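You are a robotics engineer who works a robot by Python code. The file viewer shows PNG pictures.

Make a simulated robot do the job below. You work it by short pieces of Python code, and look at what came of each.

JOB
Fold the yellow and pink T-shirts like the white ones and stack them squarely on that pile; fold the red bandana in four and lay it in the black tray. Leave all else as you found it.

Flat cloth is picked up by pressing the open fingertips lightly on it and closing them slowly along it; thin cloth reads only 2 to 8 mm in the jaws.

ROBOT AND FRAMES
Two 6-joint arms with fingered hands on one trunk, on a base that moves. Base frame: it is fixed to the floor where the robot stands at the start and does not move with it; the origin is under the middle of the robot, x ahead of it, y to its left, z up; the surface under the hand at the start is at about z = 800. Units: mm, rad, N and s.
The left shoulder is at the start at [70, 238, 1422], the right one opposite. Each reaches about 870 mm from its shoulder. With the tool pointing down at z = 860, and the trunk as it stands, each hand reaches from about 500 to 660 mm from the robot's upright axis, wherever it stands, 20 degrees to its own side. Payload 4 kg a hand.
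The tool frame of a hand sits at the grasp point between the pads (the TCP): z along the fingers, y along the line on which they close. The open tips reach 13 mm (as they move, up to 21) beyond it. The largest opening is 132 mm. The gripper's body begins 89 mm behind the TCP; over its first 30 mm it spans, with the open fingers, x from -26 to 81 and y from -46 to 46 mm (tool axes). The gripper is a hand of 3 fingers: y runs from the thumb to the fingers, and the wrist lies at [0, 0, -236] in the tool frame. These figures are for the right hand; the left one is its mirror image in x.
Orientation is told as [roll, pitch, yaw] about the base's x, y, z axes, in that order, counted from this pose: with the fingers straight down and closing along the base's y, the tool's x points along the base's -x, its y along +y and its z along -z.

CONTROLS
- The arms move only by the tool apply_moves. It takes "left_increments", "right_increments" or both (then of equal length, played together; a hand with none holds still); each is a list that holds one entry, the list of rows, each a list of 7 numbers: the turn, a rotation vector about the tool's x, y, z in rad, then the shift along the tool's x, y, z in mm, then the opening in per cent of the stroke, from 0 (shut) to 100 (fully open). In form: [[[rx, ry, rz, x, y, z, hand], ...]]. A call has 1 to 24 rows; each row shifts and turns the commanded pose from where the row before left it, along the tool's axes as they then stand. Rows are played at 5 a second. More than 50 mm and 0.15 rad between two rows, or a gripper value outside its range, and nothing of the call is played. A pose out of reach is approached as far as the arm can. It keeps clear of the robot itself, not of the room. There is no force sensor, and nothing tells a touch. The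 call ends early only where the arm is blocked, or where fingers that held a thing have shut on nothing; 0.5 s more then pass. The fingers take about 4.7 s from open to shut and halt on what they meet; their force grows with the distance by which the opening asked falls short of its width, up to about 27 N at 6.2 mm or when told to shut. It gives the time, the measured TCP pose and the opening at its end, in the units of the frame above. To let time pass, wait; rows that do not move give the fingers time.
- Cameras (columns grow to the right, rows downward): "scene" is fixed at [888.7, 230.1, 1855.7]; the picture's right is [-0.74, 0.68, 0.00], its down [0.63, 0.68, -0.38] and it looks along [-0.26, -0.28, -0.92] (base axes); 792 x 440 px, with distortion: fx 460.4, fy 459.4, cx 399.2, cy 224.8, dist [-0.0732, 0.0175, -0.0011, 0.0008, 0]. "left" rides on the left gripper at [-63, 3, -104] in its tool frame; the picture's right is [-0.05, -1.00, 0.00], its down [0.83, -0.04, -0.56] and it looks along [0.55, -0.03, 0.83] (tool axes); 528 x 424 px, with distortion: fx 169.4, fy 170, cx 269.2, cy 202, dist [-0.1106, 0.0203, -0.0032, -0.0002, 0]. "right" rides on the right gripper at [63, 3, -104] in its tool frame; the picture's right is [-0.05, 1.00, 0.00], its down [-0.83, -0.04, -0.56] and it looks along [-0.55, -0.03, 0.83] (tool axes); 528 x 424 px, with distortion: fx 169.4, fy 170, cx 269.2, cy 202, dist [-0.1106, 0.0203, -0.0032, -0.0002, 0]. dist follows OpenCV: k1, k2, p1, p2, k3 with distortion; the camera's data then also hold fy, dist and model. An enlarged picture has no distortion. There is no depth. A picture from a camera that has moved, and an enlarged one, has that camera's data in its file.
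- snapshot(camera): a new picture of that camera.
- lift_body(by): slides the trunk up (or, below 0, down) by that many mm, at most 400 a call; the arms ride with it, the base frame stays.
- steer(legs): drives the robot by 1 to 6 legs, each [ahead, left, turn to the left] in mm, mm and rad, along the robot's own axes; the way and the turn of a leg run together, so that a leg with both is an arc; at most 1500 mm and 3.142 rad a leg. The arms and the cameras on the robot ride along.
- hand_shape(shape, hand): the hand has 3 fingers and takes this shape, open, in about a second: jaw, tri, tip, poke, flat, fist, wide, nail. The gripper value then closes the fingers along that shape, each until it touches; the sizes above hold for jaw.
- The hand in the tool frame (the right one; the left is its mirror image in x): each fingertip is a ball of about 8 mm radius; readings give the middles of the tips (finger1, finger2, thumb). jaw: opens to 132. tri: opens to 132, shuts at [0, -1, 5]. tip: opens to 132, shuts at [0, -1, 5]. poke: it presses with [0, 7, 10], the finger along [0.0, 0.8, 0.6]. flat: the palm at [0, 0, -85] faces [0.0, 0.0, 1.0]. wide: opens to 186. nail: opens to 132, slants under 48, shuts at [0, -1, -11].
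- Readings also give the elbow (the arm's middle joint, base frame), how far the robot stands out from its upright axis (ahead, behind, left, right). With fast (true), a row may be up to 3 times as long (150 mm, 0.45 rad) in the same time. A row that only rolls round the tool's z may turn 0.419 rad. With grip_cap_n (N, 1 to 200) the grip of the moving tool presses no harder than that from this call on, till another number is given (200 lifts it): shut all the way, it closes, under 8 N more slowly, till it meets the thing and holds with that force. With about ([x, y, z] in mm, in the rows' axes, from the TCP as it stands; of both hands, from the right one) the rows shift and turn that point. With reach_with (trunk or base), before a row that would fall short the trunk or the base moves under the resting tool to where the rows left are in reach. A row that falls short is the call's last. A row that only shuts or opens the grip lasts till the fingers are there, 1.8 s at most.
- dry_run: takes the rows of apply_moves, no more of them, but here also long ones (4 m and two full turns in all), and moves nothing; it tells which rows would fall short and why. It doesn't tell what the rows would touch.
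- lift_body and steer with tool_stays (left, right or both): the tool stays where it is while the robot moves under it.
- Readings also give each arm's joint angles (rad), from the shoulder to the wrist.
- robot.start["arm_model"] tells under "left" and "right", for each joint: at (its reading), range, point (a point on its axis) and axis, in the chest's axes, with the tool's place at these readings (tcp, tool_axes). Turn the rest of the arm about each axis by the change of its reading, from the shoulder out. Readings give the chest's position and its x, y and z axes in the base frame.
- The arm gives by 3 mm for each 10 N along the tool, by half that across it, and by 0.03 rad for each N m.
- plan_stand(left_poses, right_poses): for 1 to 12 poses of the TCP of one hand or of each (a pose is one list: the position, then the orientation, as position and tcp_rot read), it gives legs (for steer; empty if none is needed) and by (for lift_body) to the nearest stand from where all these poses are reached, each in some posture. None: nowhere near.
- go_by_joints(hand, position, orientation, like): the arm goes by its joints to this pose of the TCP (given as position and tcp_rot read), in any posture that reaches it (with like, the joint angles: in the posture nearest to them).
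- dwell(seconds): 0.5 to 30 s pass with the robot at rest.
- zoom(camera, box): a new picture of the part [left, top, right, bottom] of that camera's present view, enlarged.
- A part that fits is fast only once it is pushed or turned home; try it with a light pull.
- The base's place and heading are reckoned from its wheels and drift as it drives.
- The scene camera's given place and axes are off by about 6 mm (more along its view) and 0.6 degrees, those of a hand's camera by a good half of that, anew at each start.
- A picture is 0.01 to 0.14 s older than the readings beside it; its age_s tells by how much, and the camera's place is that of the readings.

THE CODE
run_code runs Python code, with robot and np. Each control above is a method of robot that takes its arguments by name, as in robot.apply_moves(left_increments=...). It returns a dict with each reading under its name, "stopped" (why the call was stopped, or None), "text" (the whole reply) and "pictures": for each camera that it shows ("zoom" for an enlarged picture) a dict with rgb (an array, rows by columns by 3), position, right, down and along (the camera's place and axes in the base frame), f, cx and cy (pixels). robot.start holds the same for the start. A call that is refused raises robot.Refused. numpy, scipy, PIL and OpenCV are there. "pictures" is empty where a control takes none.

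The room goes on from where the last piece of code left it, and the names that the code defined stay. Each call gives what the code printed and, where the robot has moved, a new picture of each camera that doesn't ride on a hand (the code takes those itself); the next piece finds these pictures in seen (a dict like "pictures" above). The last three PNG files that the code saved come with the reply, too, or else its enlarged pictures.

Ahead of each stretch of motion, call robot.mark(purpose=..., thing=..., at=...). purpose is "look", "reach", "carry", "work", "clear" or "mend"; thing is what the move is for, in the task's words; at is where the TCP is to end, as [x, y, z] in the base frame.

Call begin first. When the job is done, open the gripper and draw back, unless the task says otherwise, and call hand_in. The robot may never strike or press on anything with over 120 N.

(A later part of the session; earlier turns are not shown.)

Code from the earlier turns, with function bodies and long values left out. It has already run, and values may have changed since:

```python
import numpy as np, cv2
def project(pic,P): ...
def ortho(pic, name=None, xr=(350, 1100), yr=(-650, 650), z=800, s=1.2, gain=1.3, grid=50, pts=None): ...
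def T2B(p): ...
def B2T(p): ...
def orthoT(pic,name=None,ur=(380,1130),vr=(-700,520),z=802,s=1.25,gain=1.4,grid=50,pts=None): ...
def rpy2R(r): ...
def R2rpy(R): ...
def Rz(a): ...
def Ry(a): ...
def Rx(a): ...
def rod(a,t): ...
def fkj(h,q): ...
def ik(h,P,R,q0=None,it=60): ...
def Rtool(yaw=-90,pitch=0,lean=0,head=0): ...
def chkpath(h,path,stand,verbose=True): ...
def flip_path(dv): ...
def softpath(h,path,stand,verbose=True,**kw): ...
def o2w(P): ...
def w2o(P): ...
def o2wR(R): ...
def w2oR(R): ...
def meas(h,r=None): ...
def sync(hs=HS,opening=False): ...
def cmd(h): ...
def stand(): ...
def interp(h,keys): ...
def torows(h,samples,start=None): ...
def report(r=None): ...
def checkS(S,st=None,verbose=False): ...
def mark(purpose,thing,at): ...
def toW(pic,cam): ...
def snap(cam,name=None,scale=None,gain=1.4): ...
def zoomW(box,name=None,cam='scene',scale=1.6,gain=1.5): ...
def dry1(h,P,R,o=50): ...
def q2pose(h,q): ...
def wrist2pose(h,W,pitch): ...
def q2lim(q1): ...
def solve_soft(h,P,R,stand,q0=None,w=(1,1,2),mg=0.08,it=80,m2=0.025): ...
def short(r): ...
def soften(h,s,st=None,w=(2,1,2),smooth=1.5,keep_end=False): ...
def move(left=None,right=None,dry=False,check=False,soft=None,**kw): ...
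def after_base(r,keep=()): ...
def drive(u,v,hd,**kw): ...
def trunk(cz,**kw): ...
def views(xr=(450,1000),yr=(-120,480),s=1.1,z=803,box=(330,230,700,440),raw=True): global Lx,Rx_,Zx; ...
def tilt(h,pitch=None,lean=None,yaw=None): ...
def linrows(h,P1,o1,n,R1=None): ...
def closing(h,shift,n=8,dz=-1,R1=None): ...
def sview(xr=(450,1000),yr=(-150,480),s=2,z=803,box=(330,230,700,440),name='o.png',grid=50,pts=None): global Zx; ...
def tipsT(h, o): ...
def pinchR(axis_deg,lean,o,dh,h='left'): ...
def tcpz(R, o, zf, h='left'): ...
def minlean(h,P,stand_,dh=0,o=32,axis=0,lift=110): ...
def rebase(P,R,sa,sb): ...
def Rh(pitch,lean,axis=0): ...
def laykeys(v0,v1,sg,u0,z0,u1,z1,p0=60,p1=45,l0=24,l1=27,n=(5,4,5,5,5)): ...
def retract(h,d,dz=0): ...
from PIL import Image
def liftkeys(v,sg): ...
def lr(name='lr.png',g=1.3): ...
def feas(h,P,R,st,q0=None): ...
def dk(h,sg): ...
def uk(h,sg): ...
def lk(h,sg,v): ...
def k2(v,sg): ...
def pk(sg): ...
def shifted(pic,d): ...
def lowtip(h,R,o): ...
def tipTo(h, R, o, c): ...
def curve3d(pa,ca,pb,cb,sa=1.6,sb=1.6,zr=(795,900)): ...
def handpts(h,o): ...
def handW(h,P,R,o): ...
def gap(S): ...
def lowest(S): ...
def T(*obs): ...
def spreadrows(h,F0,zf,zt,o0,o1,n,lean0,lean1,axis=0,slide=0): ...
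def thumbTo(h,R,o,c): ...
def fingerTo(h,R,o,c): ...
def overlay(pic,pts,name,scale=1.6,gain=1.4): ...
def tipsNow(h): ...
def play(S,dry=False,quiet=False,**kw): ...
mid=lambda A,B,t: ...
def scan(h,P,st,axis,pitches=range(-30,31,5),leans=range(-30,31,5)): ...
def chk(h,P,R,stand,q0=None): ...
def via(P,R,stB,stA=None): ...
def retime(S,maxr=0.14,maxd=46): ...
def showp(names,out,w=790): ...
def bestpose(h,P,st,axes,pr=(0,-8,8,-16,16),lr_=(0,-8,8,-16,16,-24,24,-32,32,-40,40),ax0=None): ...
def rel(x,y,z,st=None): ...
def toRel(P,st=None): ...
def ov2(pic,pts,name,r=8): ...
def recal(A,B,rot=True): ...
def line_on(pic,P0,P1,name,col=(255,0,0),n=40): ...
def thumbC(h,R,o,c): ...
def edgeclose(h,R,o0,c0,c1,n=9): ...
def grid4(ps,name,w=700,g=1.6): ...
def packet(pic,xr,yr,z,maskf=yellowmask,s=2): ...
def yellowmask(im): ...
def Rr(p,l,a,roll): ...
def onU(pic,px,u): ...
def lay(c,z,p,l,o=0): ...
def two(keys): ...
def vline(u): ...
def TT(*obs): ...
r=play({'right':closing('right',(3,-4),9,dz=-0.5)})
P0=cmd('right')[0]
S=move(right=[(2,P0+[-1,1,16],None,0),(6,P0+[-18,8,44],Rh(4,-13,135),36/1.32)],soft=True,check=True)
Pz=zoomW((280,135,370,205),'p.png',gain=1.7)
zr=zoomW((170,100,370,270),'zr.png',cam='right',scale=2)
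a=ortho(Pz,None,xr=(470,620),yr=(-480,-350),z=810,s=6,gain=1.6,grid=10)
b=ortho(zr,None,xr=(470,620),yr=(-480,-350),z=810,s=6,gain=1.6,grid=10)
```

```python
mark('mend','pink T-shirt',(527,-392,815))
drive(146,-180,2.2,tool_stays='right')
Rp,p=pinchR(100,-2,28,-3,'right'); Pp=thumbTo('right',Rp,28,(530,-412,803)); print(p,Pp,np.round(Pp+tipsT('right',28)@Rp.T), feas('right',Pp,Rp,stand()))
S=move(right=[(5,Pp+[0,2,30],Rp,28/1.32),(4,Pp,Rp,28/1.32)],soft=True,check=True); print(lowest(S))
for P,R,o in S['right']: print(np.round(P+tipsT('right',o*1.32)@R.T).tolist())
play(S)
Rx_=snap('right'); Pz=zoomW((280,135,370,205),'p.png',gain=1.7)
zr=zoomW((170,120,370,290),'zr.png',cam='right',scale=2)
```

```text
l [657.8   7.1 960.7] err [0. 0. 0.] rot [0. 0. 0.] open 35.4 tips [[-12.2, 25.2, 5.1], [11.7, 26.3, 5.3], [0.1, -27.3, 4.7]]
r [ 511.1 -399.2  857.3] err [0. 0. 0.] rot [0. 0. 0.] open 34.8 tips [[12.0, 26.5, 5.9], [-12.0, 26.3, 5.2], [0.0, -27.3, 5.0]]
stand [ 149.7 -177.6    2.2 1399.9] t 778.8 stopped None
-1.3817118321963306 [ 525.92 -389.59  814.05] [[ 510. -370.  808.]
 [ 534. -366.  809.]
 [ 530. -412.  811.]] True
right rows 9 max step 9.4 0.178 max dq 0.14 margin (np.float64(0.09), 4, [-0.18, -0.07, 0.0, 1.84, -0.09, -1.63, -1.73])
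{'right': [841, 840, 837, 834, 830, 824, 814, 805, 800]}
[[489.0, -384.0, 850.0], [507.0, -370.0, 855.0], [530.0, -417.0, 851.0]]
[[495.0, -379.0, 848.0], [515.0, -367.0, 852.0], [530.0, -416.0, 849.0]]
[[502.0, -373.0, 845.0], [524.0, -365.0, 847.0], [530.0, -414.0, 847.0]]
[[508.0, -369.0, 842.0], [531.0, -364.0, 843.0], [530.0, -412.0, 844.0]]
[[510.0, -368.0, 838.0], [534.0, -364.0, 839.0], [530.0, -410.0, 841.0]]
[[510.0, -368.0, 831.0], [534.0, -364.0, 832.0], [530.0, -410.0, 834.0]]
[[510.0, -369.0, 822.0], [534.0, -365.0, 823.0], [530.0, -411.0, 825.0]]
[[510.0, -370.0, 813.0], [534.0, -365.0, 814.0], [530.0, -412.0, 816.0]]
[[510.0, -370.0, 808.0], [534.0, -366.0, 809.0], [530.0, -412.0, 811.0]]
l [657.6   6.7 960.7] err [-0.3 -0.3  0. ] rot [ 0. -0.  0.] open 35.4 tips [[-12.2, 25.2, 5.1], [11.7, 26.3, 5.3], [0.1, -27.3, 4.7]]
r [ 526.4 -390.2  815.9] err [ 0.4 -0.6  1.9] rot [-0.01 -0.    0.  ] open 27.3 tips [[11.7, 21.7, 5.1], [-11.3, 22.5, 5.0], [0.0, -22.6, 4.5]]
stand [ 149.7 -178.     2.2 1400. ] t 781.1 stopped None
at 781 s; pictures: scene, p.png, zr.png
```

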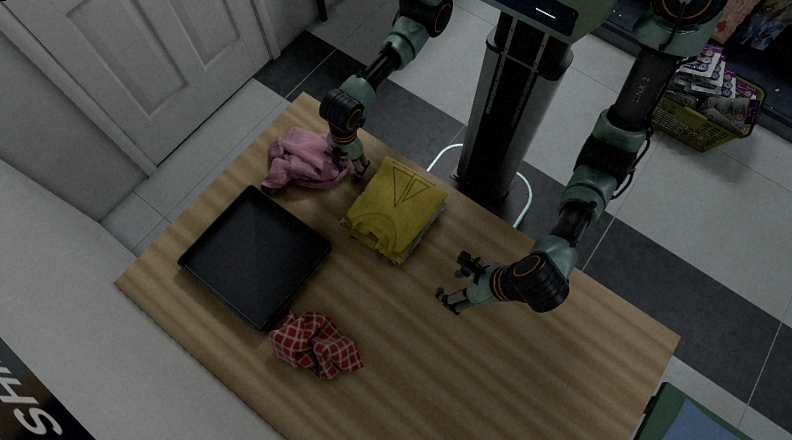

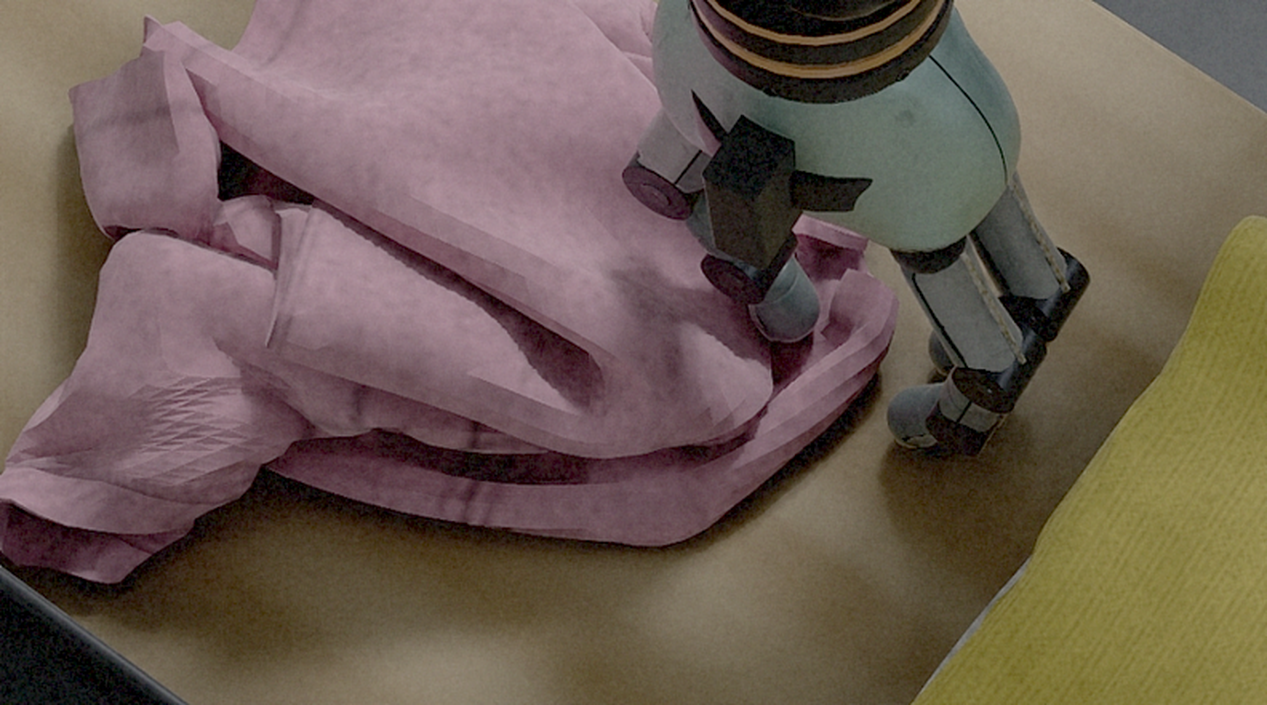

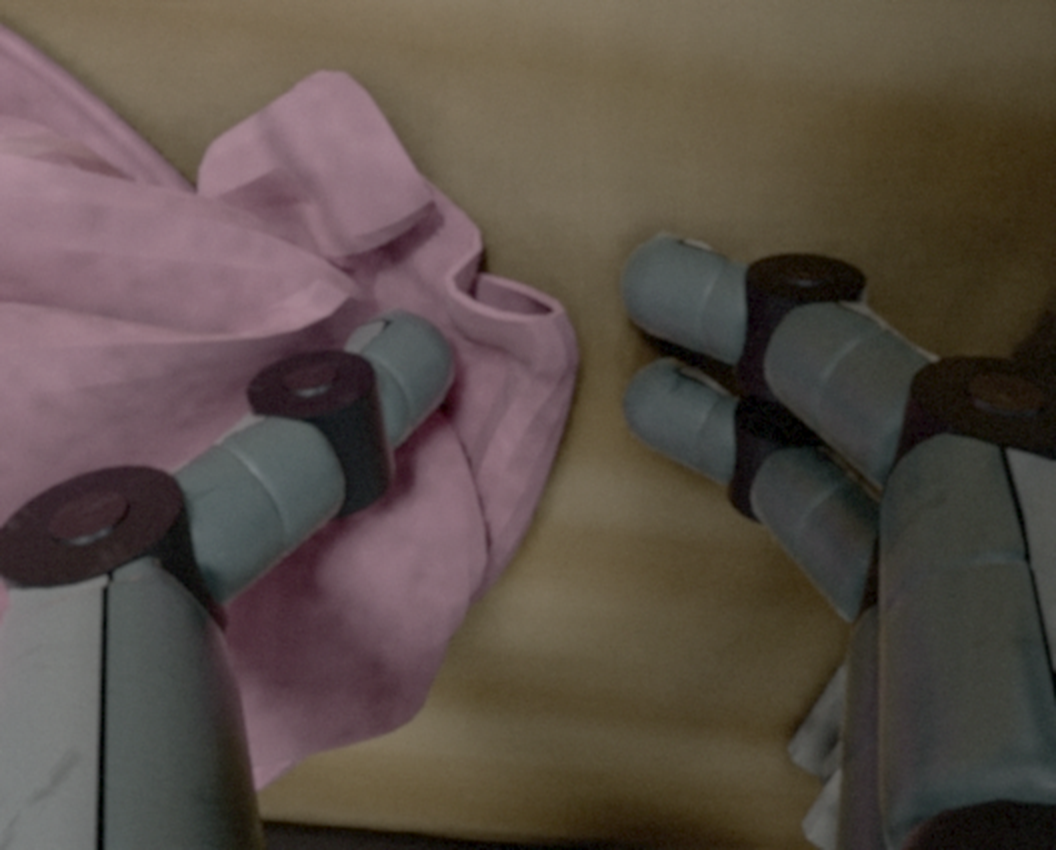

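```python
r=play({'right':closing('right',(1,-4),8,dz=-0.5)})
if r['right_opening']>1.5:
    S=move(right=[(5,cmd('right')[0]+[-12,2,55],Rh(0,-4,95),0)],soft=True,check=True); play(S)
Rx_=snap('right'); Pz=zoomW((280,135,370,205),'p.png',gain=1.7)
zr=zoomW((170,120,370,290),'zr.png',cam='right',scale=2)
```

```text
l [658.1   6.6 960.5] err [ 0.3 -0.5 -0.2] rot [ 0.  0. -0.] open 35.4 tips [[-12.2, 25.2, 5.1], [11.7, 26.3, 5.3], [0.1, -27.3, 4.7]]
r [ 527.  -394.2  813.4] err [ 0.  -0.6 -0.1] rot [-0. -0.  0.] open 5.9 tips [[12.1, 6.5, 3.5], [-12.2, 6.9, 2.8], [0.6, -4.1, 0.1]]
stand [ 149.7 -178.     2.2 1399.9] t 784.2 stopped None
right rows 5 max step 14.8 0.025 max dq 0.06 margin (np.float64(0.12), 4, [-0.24, -0.04, 0.0, 1.97, -0.04, -1.67, -1.64])
l [658.    6.5 960.6] err [ 0.2 -0.6 -0.1] rot [ 0. -0.  0.] open 35.4 tips [[-12.2, 25.2, 5.1], [11.7, 26.3, 5.3], [0.1, -27.3, 4.7]]
r [ 515. -392.  868.] err [ 0.1 -0.4 -0.5] rot [-0.  0.  0.] open 5.7 tips [[12.1, 6.5, 3.5], [-12.2, 7.0, 3.3], [0.6, -4.1, 0.1]]
stand [ 149.7 -178.     2.2 1399.9] t 785.9 stopped None
at 787 s; pictures: scene, p.png, zr.png
```

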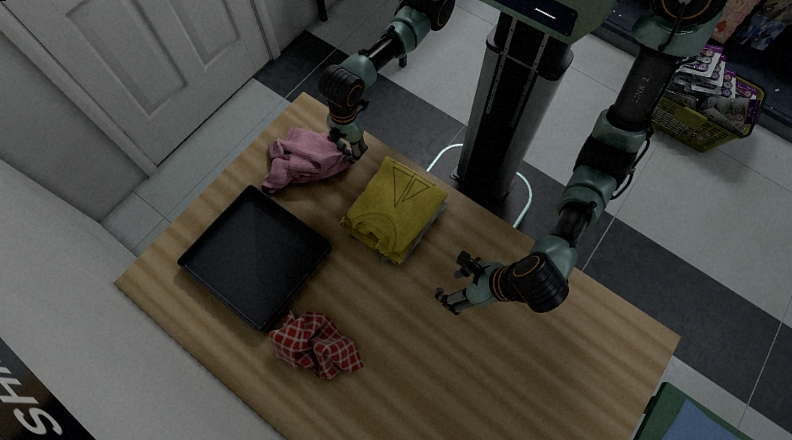

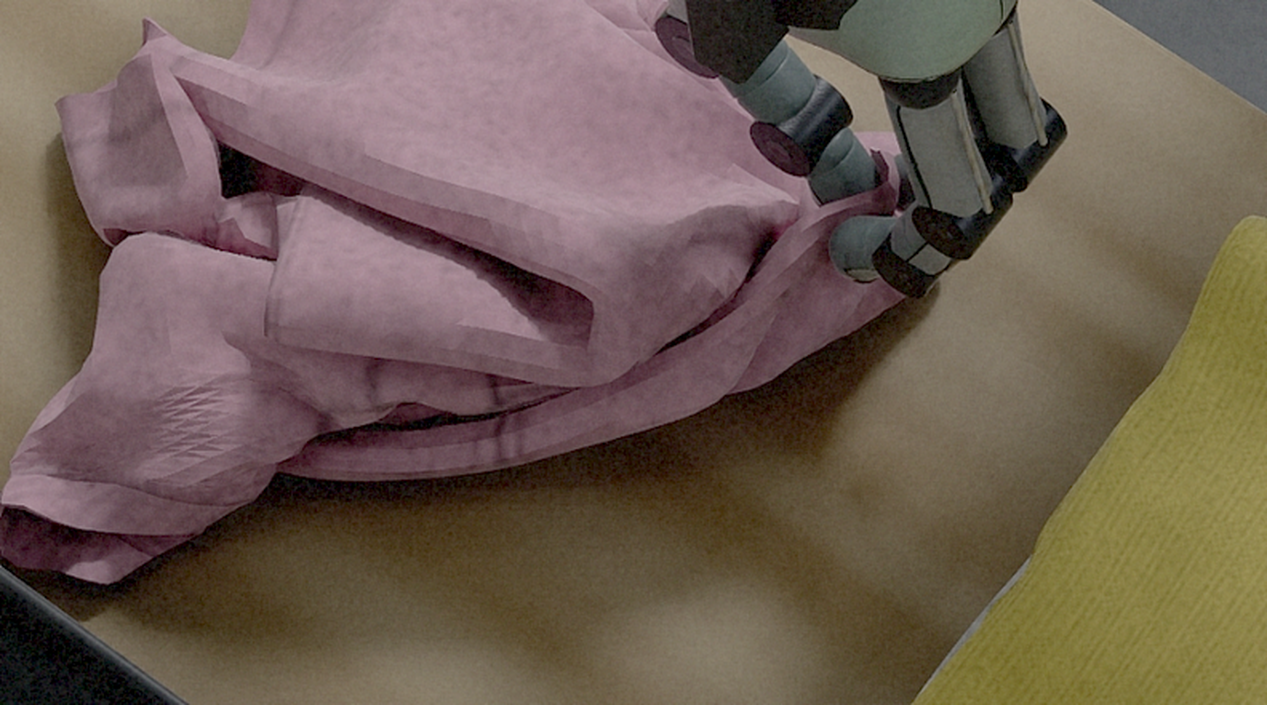

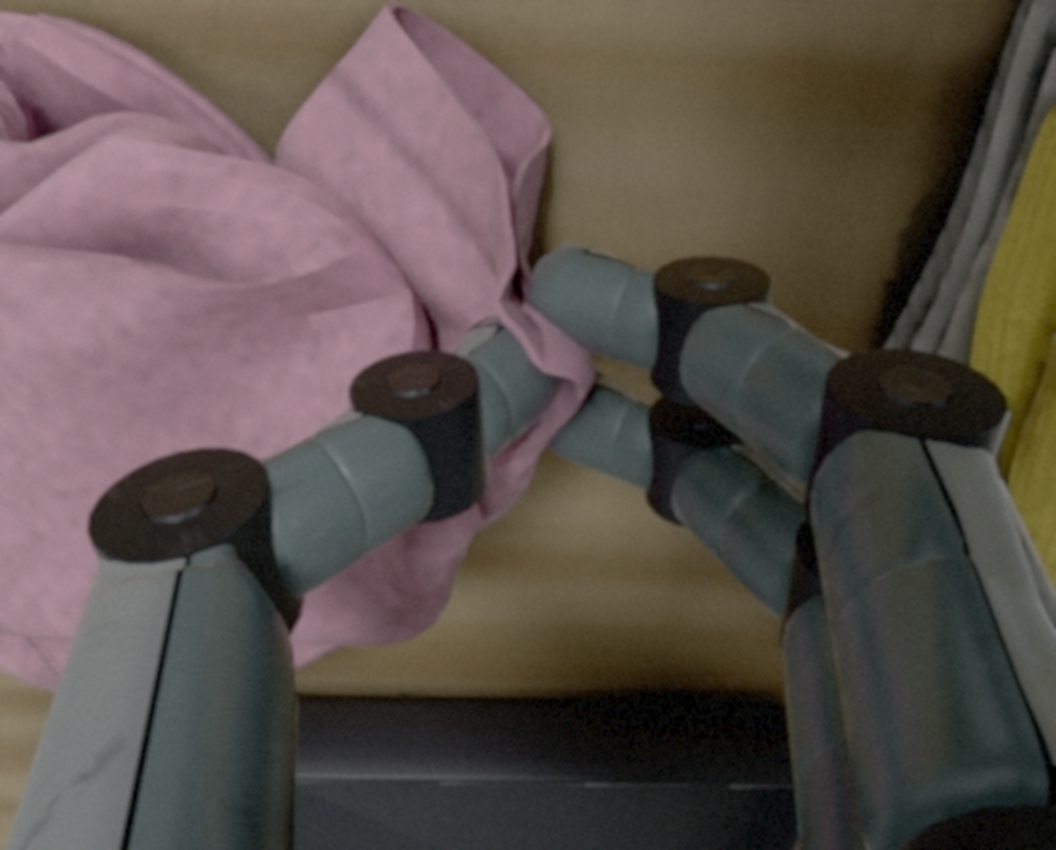

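```python
st=(149.7,-178,2.2,1482)
for z in (1300,1400,1450,1500):
    print(z,[(u,[p for p in (20,35,50,65,80) if feas('right',(u,-440,z),Rh(p,15,0),st)]) for u in (480,540,600)])
```

```text
1300 [(480, []), (540, []), (600, [20])]
1400 [(480, []), (540, [20]), (600, [35])]
1450 [(480, []), (540, []), (600, [])]
1500 [(480, []), (540, []), (600, [50])]
at 787 s; pictures: none, as the robot has not moved
```

```python
st=(0,0,0,1482)
for z in (1200,1300,1400,1480):
    print(z,[(x,[p for p in (0,20,35,50,65,80) if feas('right',(x,-240,z),Rh(p,15,0),st)]) for x in (400,480,560,640,720)])
for z in (1200,1300,1400,1480):
    print(z,[(x,[p for p in (0,20,35,50,65,80) if feas('right',(x,-200,z),Rh(p,45,0),st)]) for x in (400,480,560,640,720)])
```

```text
1200 [(400, [20, 35, 65, 80]), (480, [35, 50, 65, 80]), (560, [20, 35, 50, 65, 80]), (640, [20, 35, 50, 65, 80]), (720, [20, 35, 50, 65, 80])]
1300 [(400, []), (480, [35, 50, 65, 80]), (560, [35, 50, 65, 80]), (640, [35, 50, 65, 80]), (720, [20, 35, 50, 65, 80])]
1400 [(400, [35]), (480, [50]), (560, [50, 65, 80]), (640, [50, 65, 80]), (720, [20, 35, 50, 65, 80])]
1480 [(400, [50]), (480, [65]), (560, [65, 80]), (640, [50, 65, 80]), (720, [35, 50, 65, 80])]
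1200 [(400, [0, 20]), (480, [0, 20, 35, 50, 65, 80]), (560, [0, 20, 35, 50, 65, 80]), (640, [0, 20, 35, 50, 65, 80]), (720, [20, 35, 50, 65, 80])]
1300 [(400, [0]), (480, [20, 35, 50, 65, 80]), (560, [20, 35, 50, 65, 80]), (640, [20, 35, 50, 65, 80]), (720, [20, 35, 50, 65, 80])]
1400 [(400, [0, 20]), (480, [20, 35, 50]), (560, [35, 50, 65, 80]), (640, [20, 35, 50, 65, 80]), (720, [20, 35, 50, 65, 80])]
1480 [(400, [20]), (480, [35, 50]), (560, [35, 50, 65, 80]), (640, [35, 50, 65, 80]), (720, [20, 35, 50, 65, 80])]
at 787 s; pictures: none, as the robot has not moved
```

```python
mark('carry','pink T-shirt',(535,-440,1470))
trunk(1482)
drive(-35,-190,0,tool_stays='right')
S=move(right=[(6,(530,-425,1060),Rr(12,8,0,55),0),(6,(540,-440,1260),Rr(40,14,0,15),0),(7,(535,-440,1470),Rh(62,16,0),0)],soft=True,check=True)
print(gap(S))
play(S)
Lx=snap('left');Rx_=snap('right');lr(); Zx=zoomW((0,0,400,230),'z1.png')
```

```text
l [ 657.9    6.4 1042. ] err [0. 0. 0.] rot [0. 0. 0.] open 35.4 tips [[-12.2, 25.2, 5.1], [11.7, 26.3, 5.3], [0.1, -27.3, 4.7]]
r [ 514.  -392.3  949.9] err [0. 0. 0.] rot [0. 0. 0.] open 5.7 tips [[12.1, 6.5, 3.5], [-12.2, 7.0, 3.3], [-0.1, -3.8, -0.1]]
stand [ 149.7 -178.     2.2 1481.8] t 788.4 stopped None
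l [ 476.8  -25.5 1042.7] err [0. 0. 0.] rot [0. 0. 0.] open 35.4 tips [[-12.2, 25.2, 5.1], [11.7, 26.3, 5.3], [0.1, -27.3, 4.7]]
r [ 510.9 -393.1  950.6] err [0. 0. 0.] rot [0. 0. 0.] open 5.7 tips [[12.1, 6.5, 3.5], [-12.2, 7.0, 3.3], [-0.1, -3.8, -0.1]]
stand [ -37.1 -188.9   -0.3 1481.8] t 792.8 stopped None
right rows 19 max step 36.8 0.152 max dq 0.17 margin (np.float64(0.1), 0, [0.38, -0.06, 0.0, 1.28, -0.04, -1.59, -1.57])
[294, 305, 311, 320, 330, 335, 336, 339, 345, 353, 364, 377, 391, 408, 427, 445, 460, 472, 479]
l [ 477.   -26.4 1042.8] err [ 0.2 -1.   0.1] rot [ 0.  0. -0.] open 35.4 tips [[-12.2, 25.2, 5.1], [11.7, 26.3, 5.3], [0.1, -27.3, 4.7]]
r [ 534.8 -441.1 1469.6] err [-0.2 -1.1 -0.4] rot [0. 0. 0.] open 5.4 tips [[12.1, 6.5, 3.5], [-12.2, 7.0, 3.3], [-0.1, -3.8, -0.1]]
stand [ -36.9 -188.9   -0.3 1481.8] t 798.0 stopped None
at 799 s; pictures: scene, lr.png, z1.png
```

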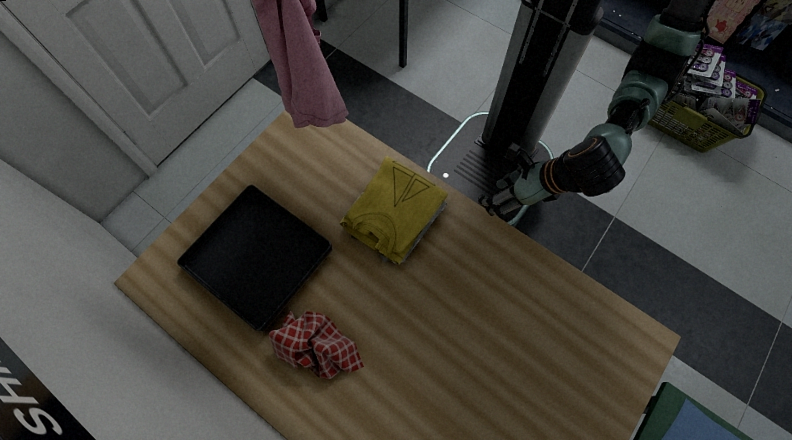

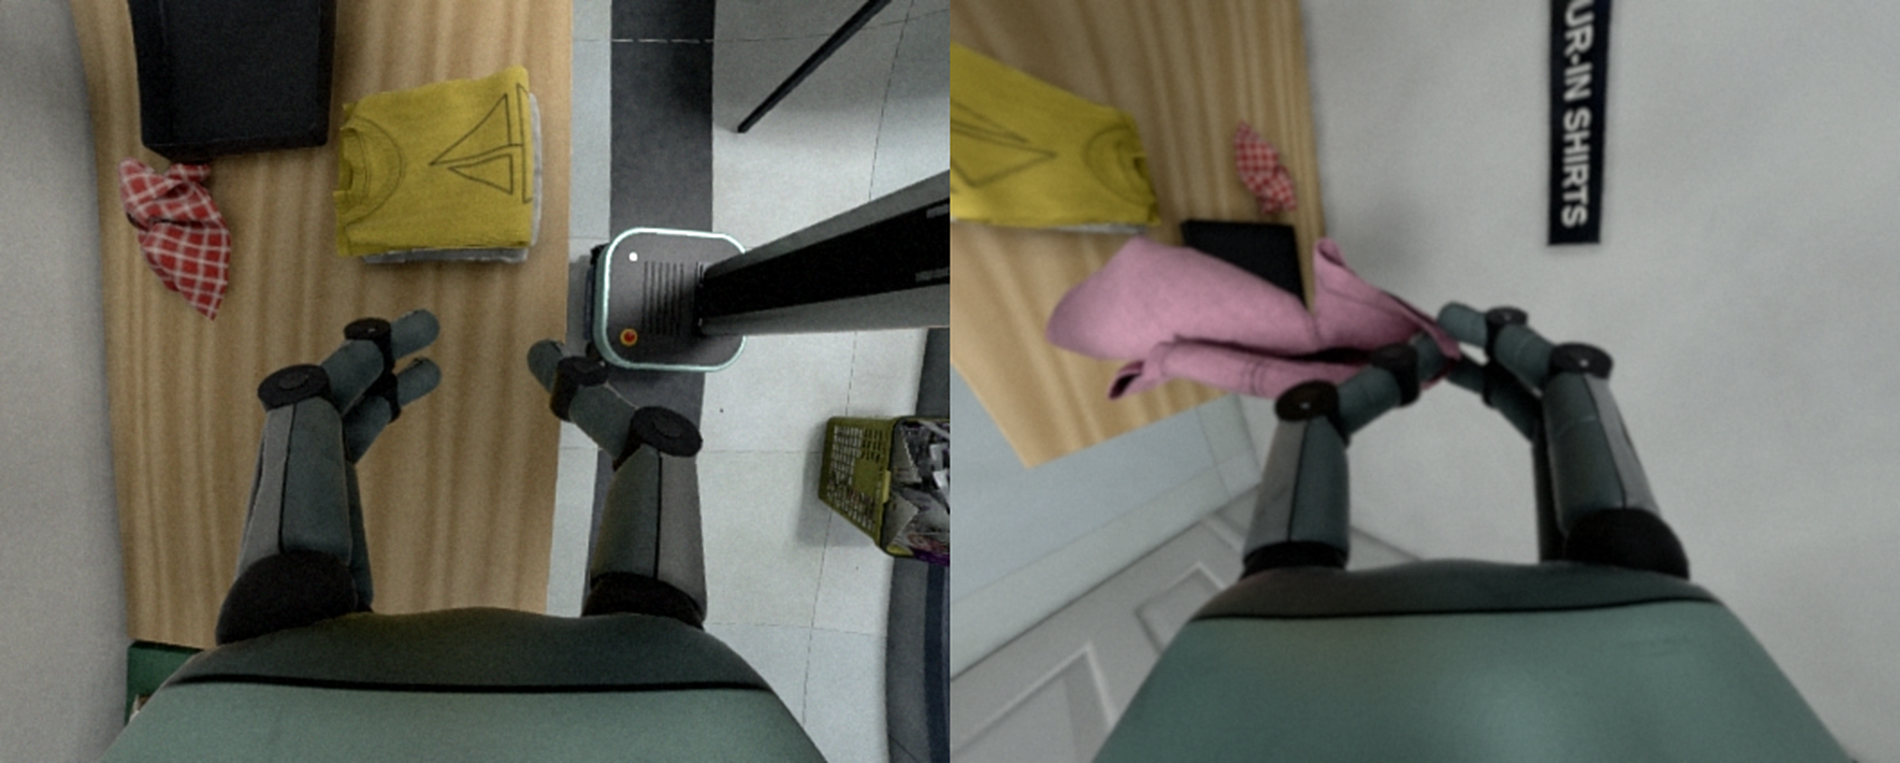

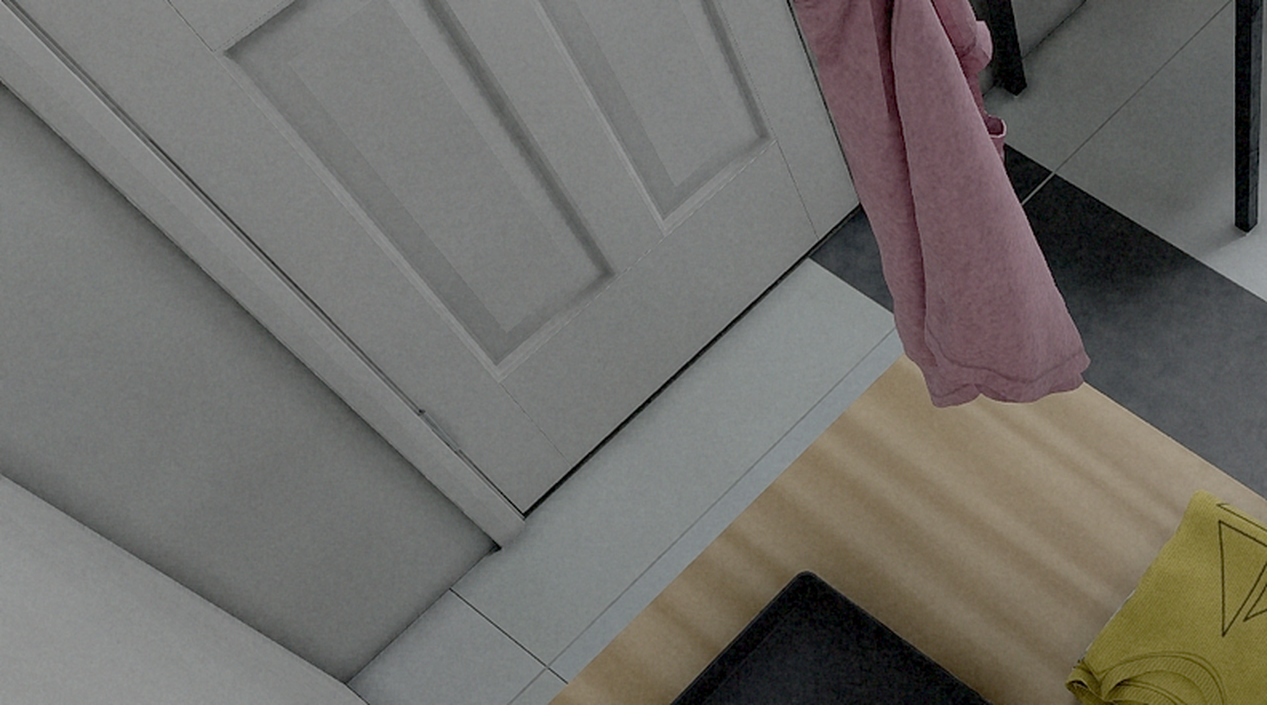

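```python
mark('carry','pink T-shirt',(560,-55,1470))
drive(-10,195,0)
Lx=snap('left');Rx_=snap('right');lr(); Sx=snap('scene')
print(np.round(project(Sx,np.array([[560,-55,z] for z in (900,1100,1300,1470)]))))
Zx=zoomW((330,30,640,290),'z1.png')
```

```text
l [ 507.1  365.2 1042.5] err [0. 0. 0.] rot [0. 0. 0.] open 35.4 tips [[-12.2, 25.2, 5.1], [11.7, 26.3, 5.3], [0.1, -27.3, 4.7]]
r [ 564.4  -48.7 1470.1] err [0. 0. 0.] rot [0. 0. 0.] open 5.4 tips [[12.0, 6.8, 3.7], [-12.2, 7.0, 3.3], [-0.1, -3.8, -0.1]]
stand [  -6.7  198.4   -0.6 1481.8] t 802.3 stopped None
[[452. 242.]
 [464. 204.]
 [482. 144.]
 [508.  59.]]
at 804 s; pictures: scene, lr.png, z1.png
```

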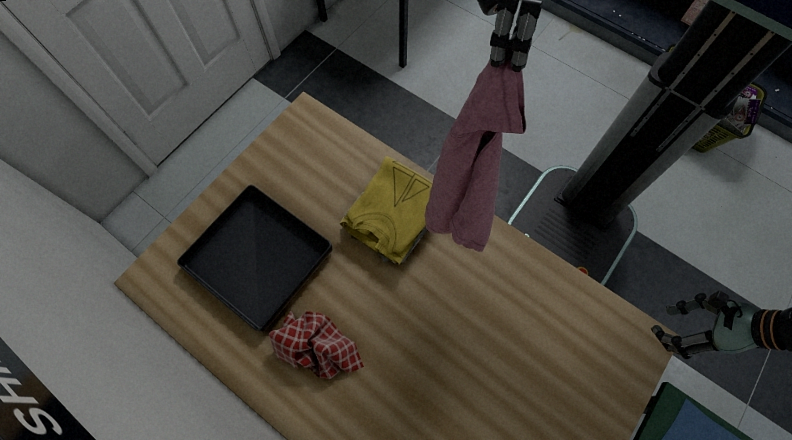

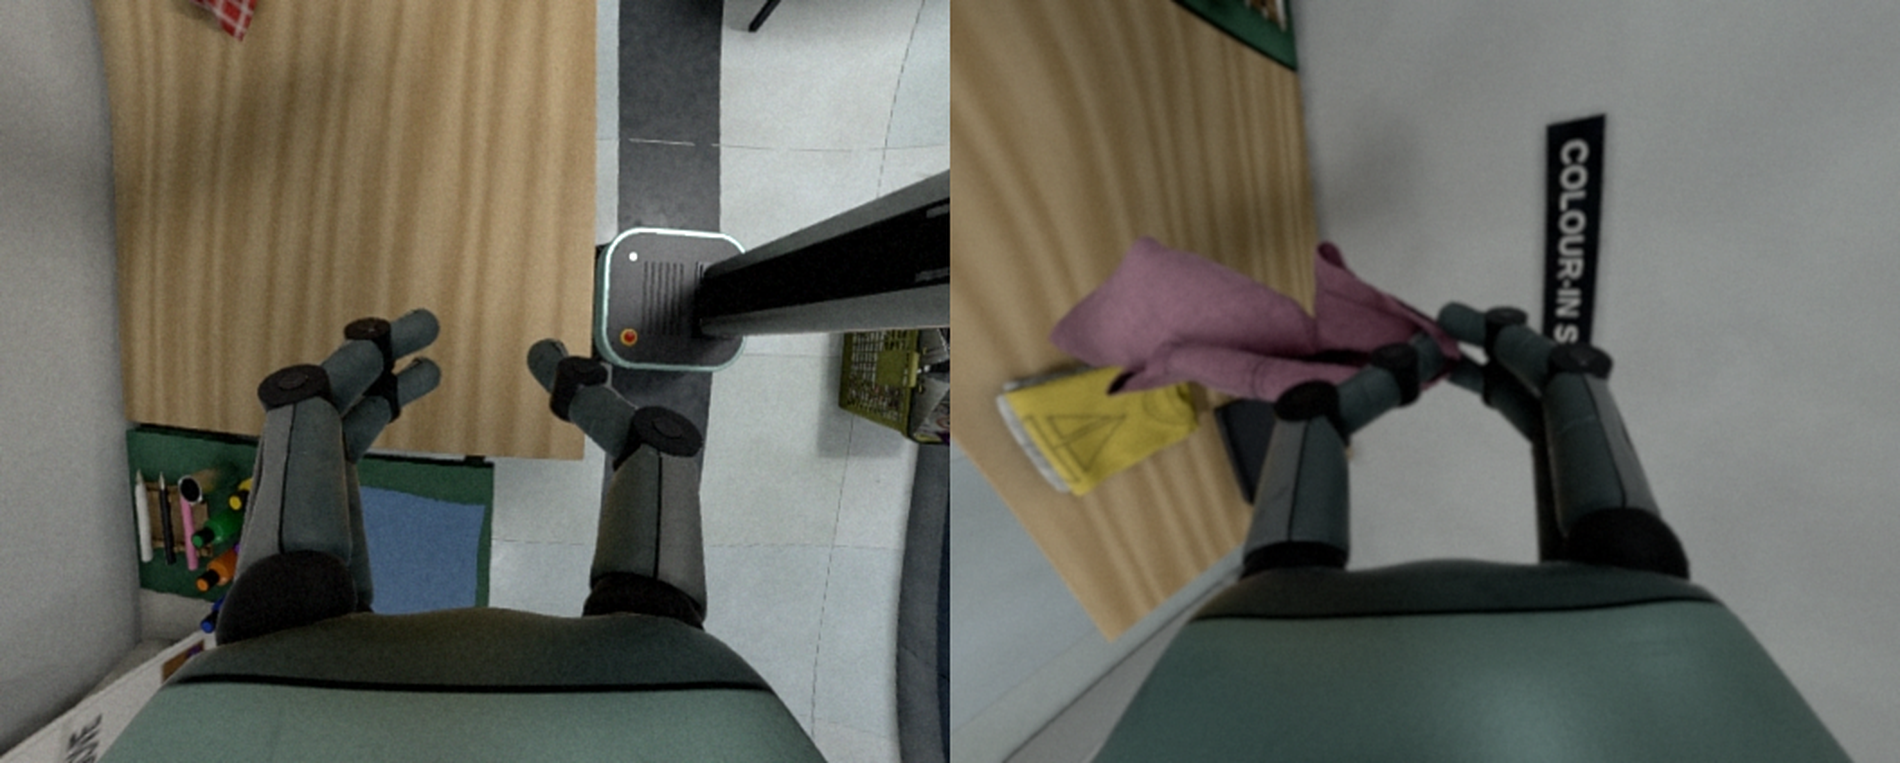

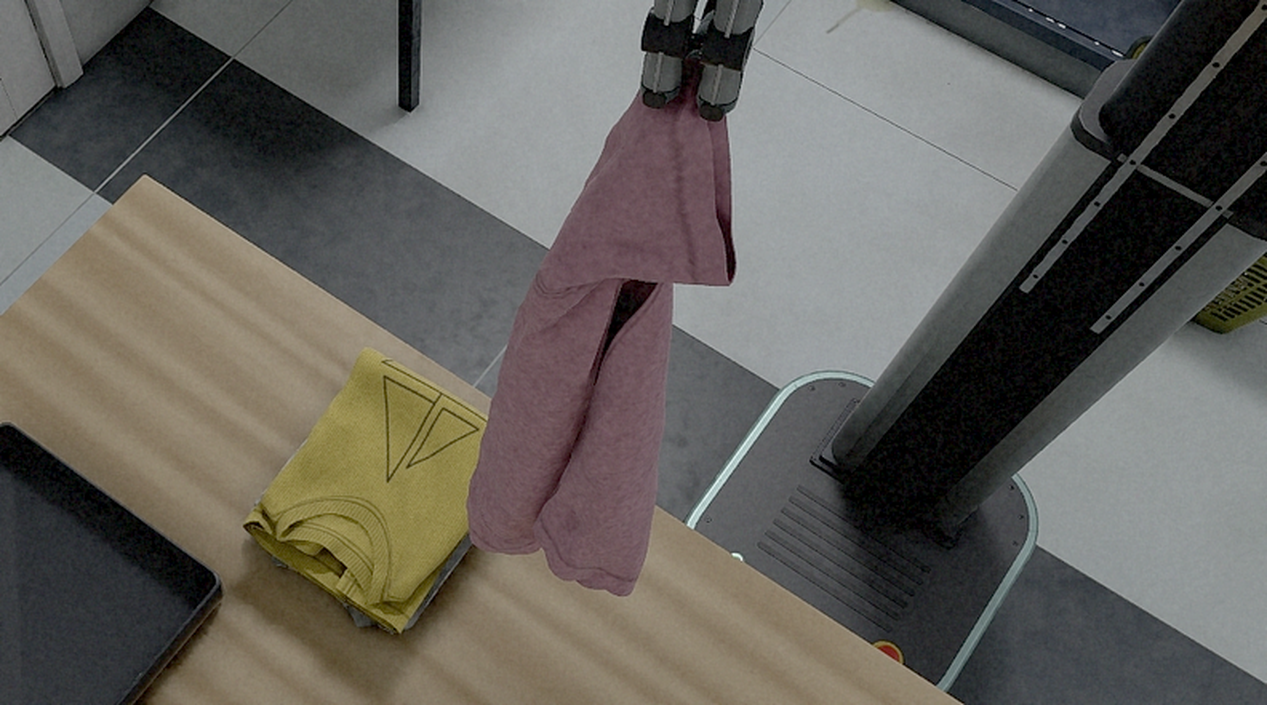

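```python
mark('reach','pink T-shirt',(555,120,1100))
S=move(left=[(11,(550,215,1090),Rh(12,-72,0),50/1.32)],right=[(11,(562,30,1470),Rh(62,20,0),0)],soft=True,check=True)
print(gap(S),np.round(S['left'][-1][1][:,2],2)); play(S)
robot.dwell(seconds=1.0) if False else None
Lx=snap('left');Rx_=snap('right');lr(); Zx=zoomW((400,70,660,320),'z1.png')
zl=zoomW((140,30,400,300),'zl.png',cam='left',scale=2.2)
```

```text
left rows 11 max step 19.6 0.09 max dq 0.07 margin (np.float64(0.19), 10, [0.41, 0.02, 0.0, 1.13, 1.28, -1.5, -0.23])
right rows 11 max step 9.5 0.008 max dq 0.05 margin (np.float64(0.11), 10, [0.73, 0.05, 0.0, 2.28, 0.43, -1.9, 0.16])
[472, 461, 448, 434, 419, 404, 390, 378, 367, 360, 355] [ 0.06 -0.95 -0.3 ]
l [ 549.6  214.4 1090. ] err [-0.4 -0.6  0. ] rot [ 0. -0. -0.] open 48.9 tips [[-12.5, 32.6, 6.4], [12.1, 32.7, 5.2], [0.0, -33.7, 3.4]]
r [ 561.9   28.6 1470.3] err [-0.1 -1.4  0.3] rot [ 0. -0. -0.] open 5.4 tips [[12.0, 6.8, 3.7], [-12.2, 7.0, 3.3], [-0.1, -3.8, -0.1]]
stand [  -6.7  198.4   -0.6 1481.8] t 806.6 stopped None
at 808 s; pictures: scene, lr.png, z1.png, zl.png
```

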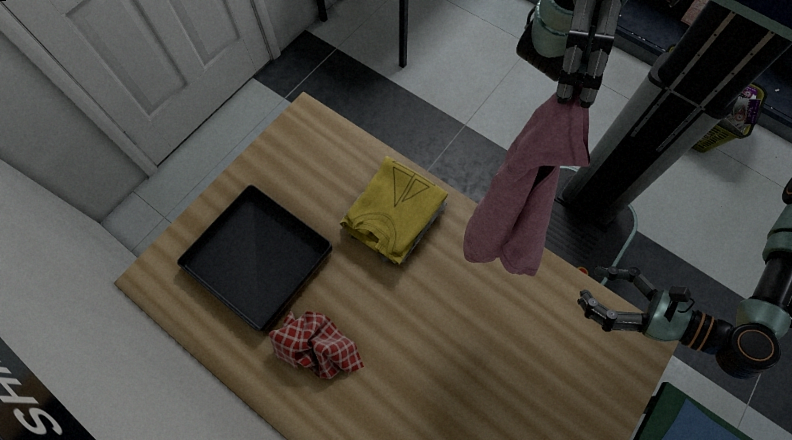

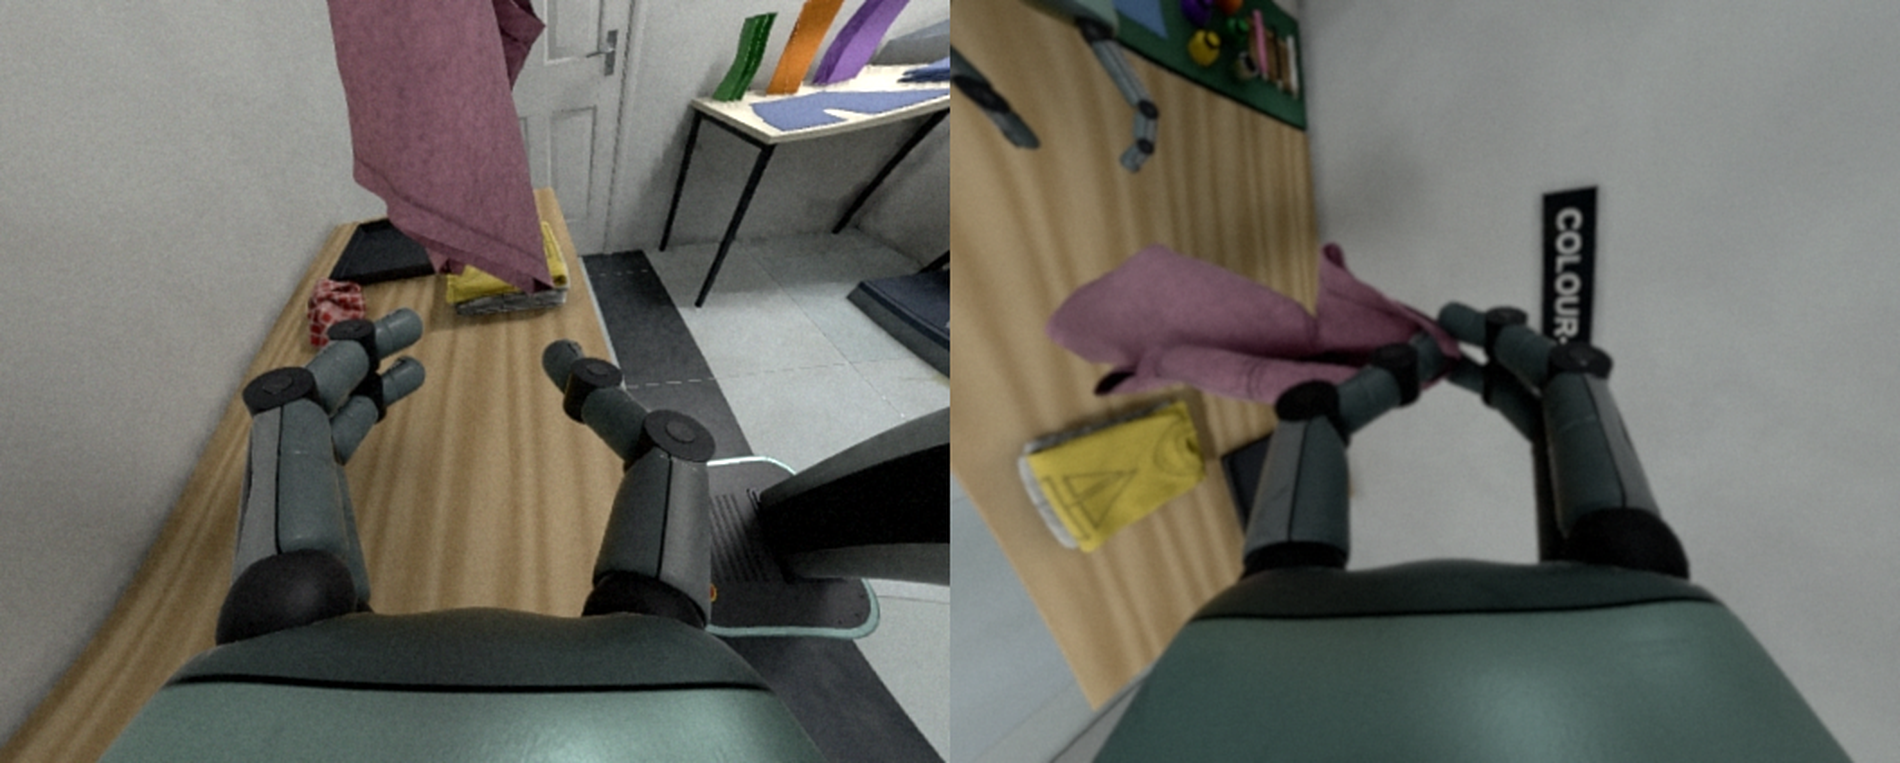

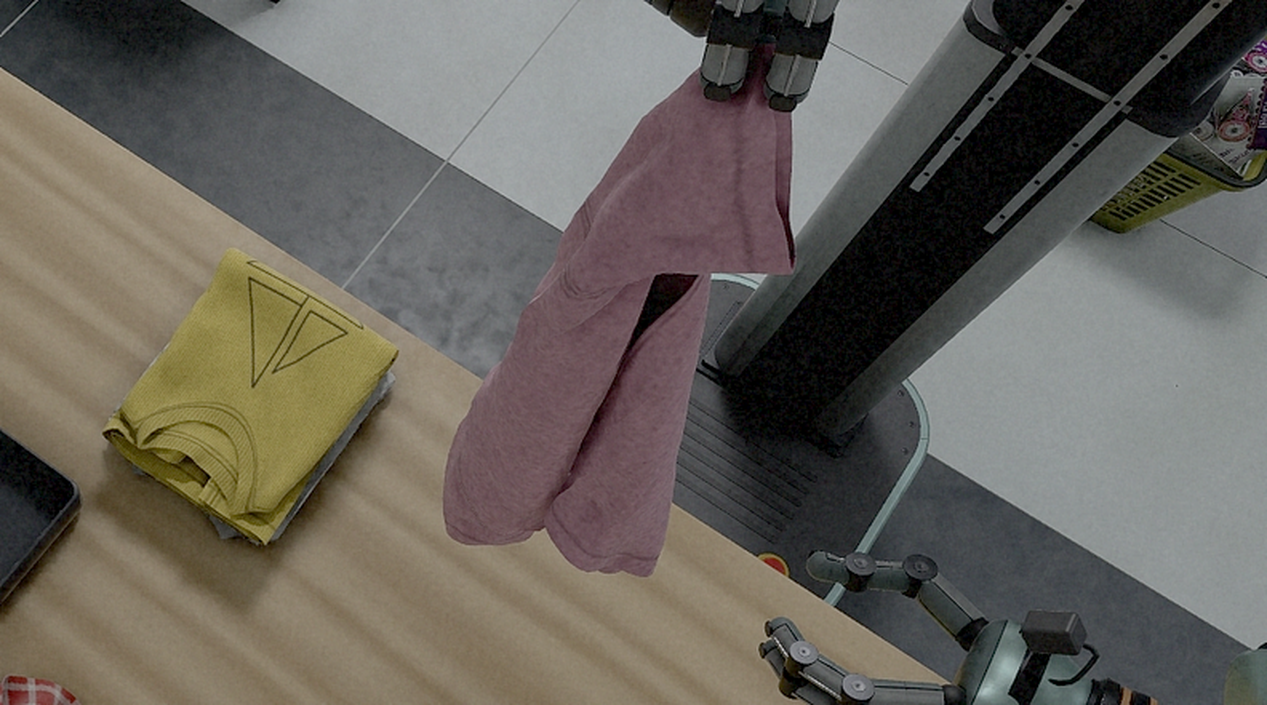

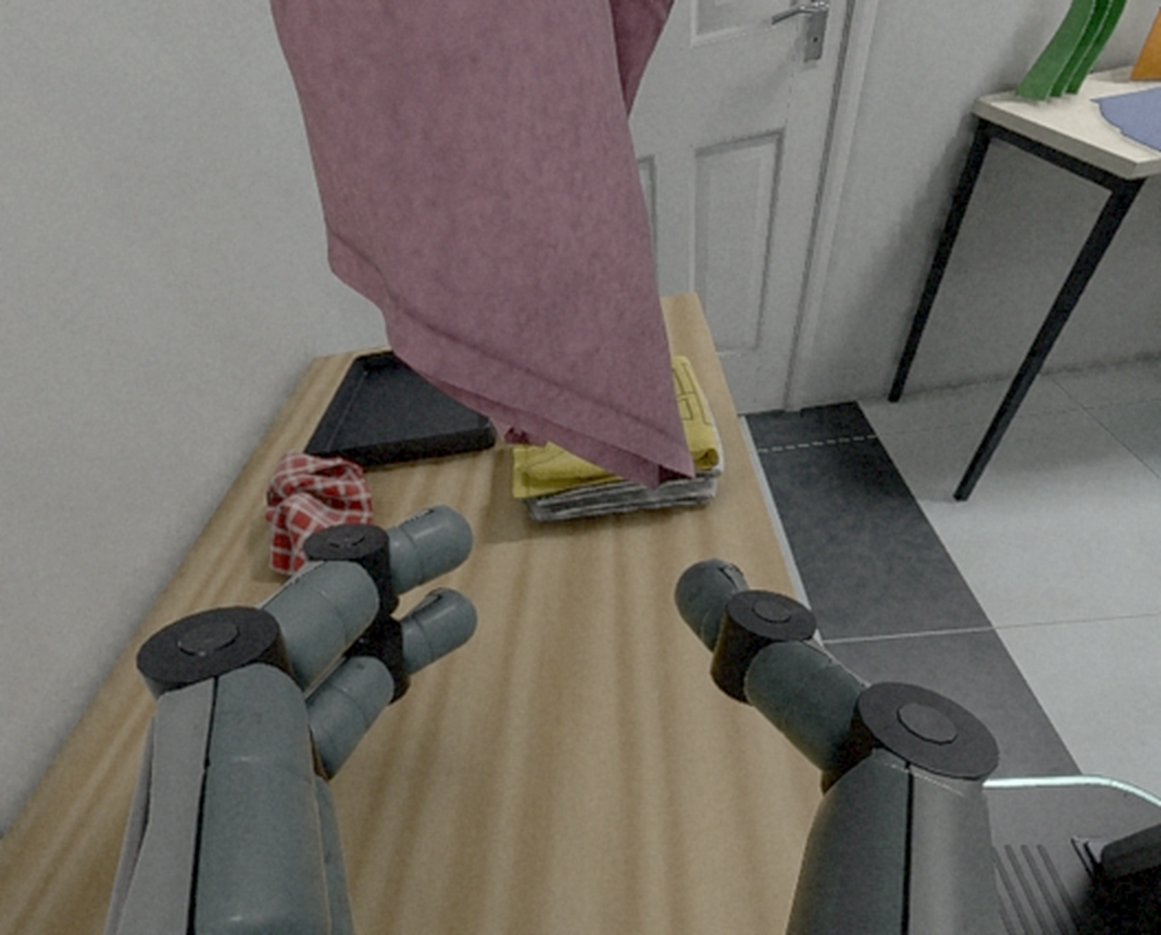

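```python
G=meas('right')[0]
for a,b in (((551,508),(333,270)),((653,576),(692,477)),((570,560),(392,345))):
    P=TT((Zx,a,1.6),(zl,b,2.2)); print('dist',np.linalg.norm(P-G).round())
z2=zoomW((480,215,560,285),'z2.png',gain=1.8)
z3=zoomW((180,60,320,175),'z3.png',cam='left',scale=2,gain=1.6)
z4=zoomW((40,110,260,260),'z4.png',cam='right',scale=2,gain=1.6)
```

```text
[ 625.   61. 1127.] [[-1.8, 21.5], [17.5, -17.9]]
dist 351.0
[ 536.  126. 1029.] [[9.8, -22.1], [-25.5, 14.9]]
dist 453.0
[ 621.   81. 1096.] [[-0.5, 6.6], [5.5, -5.1]]
dist 382.0
at 809 s; pictures: z2.png, z3.png, z4.png
```

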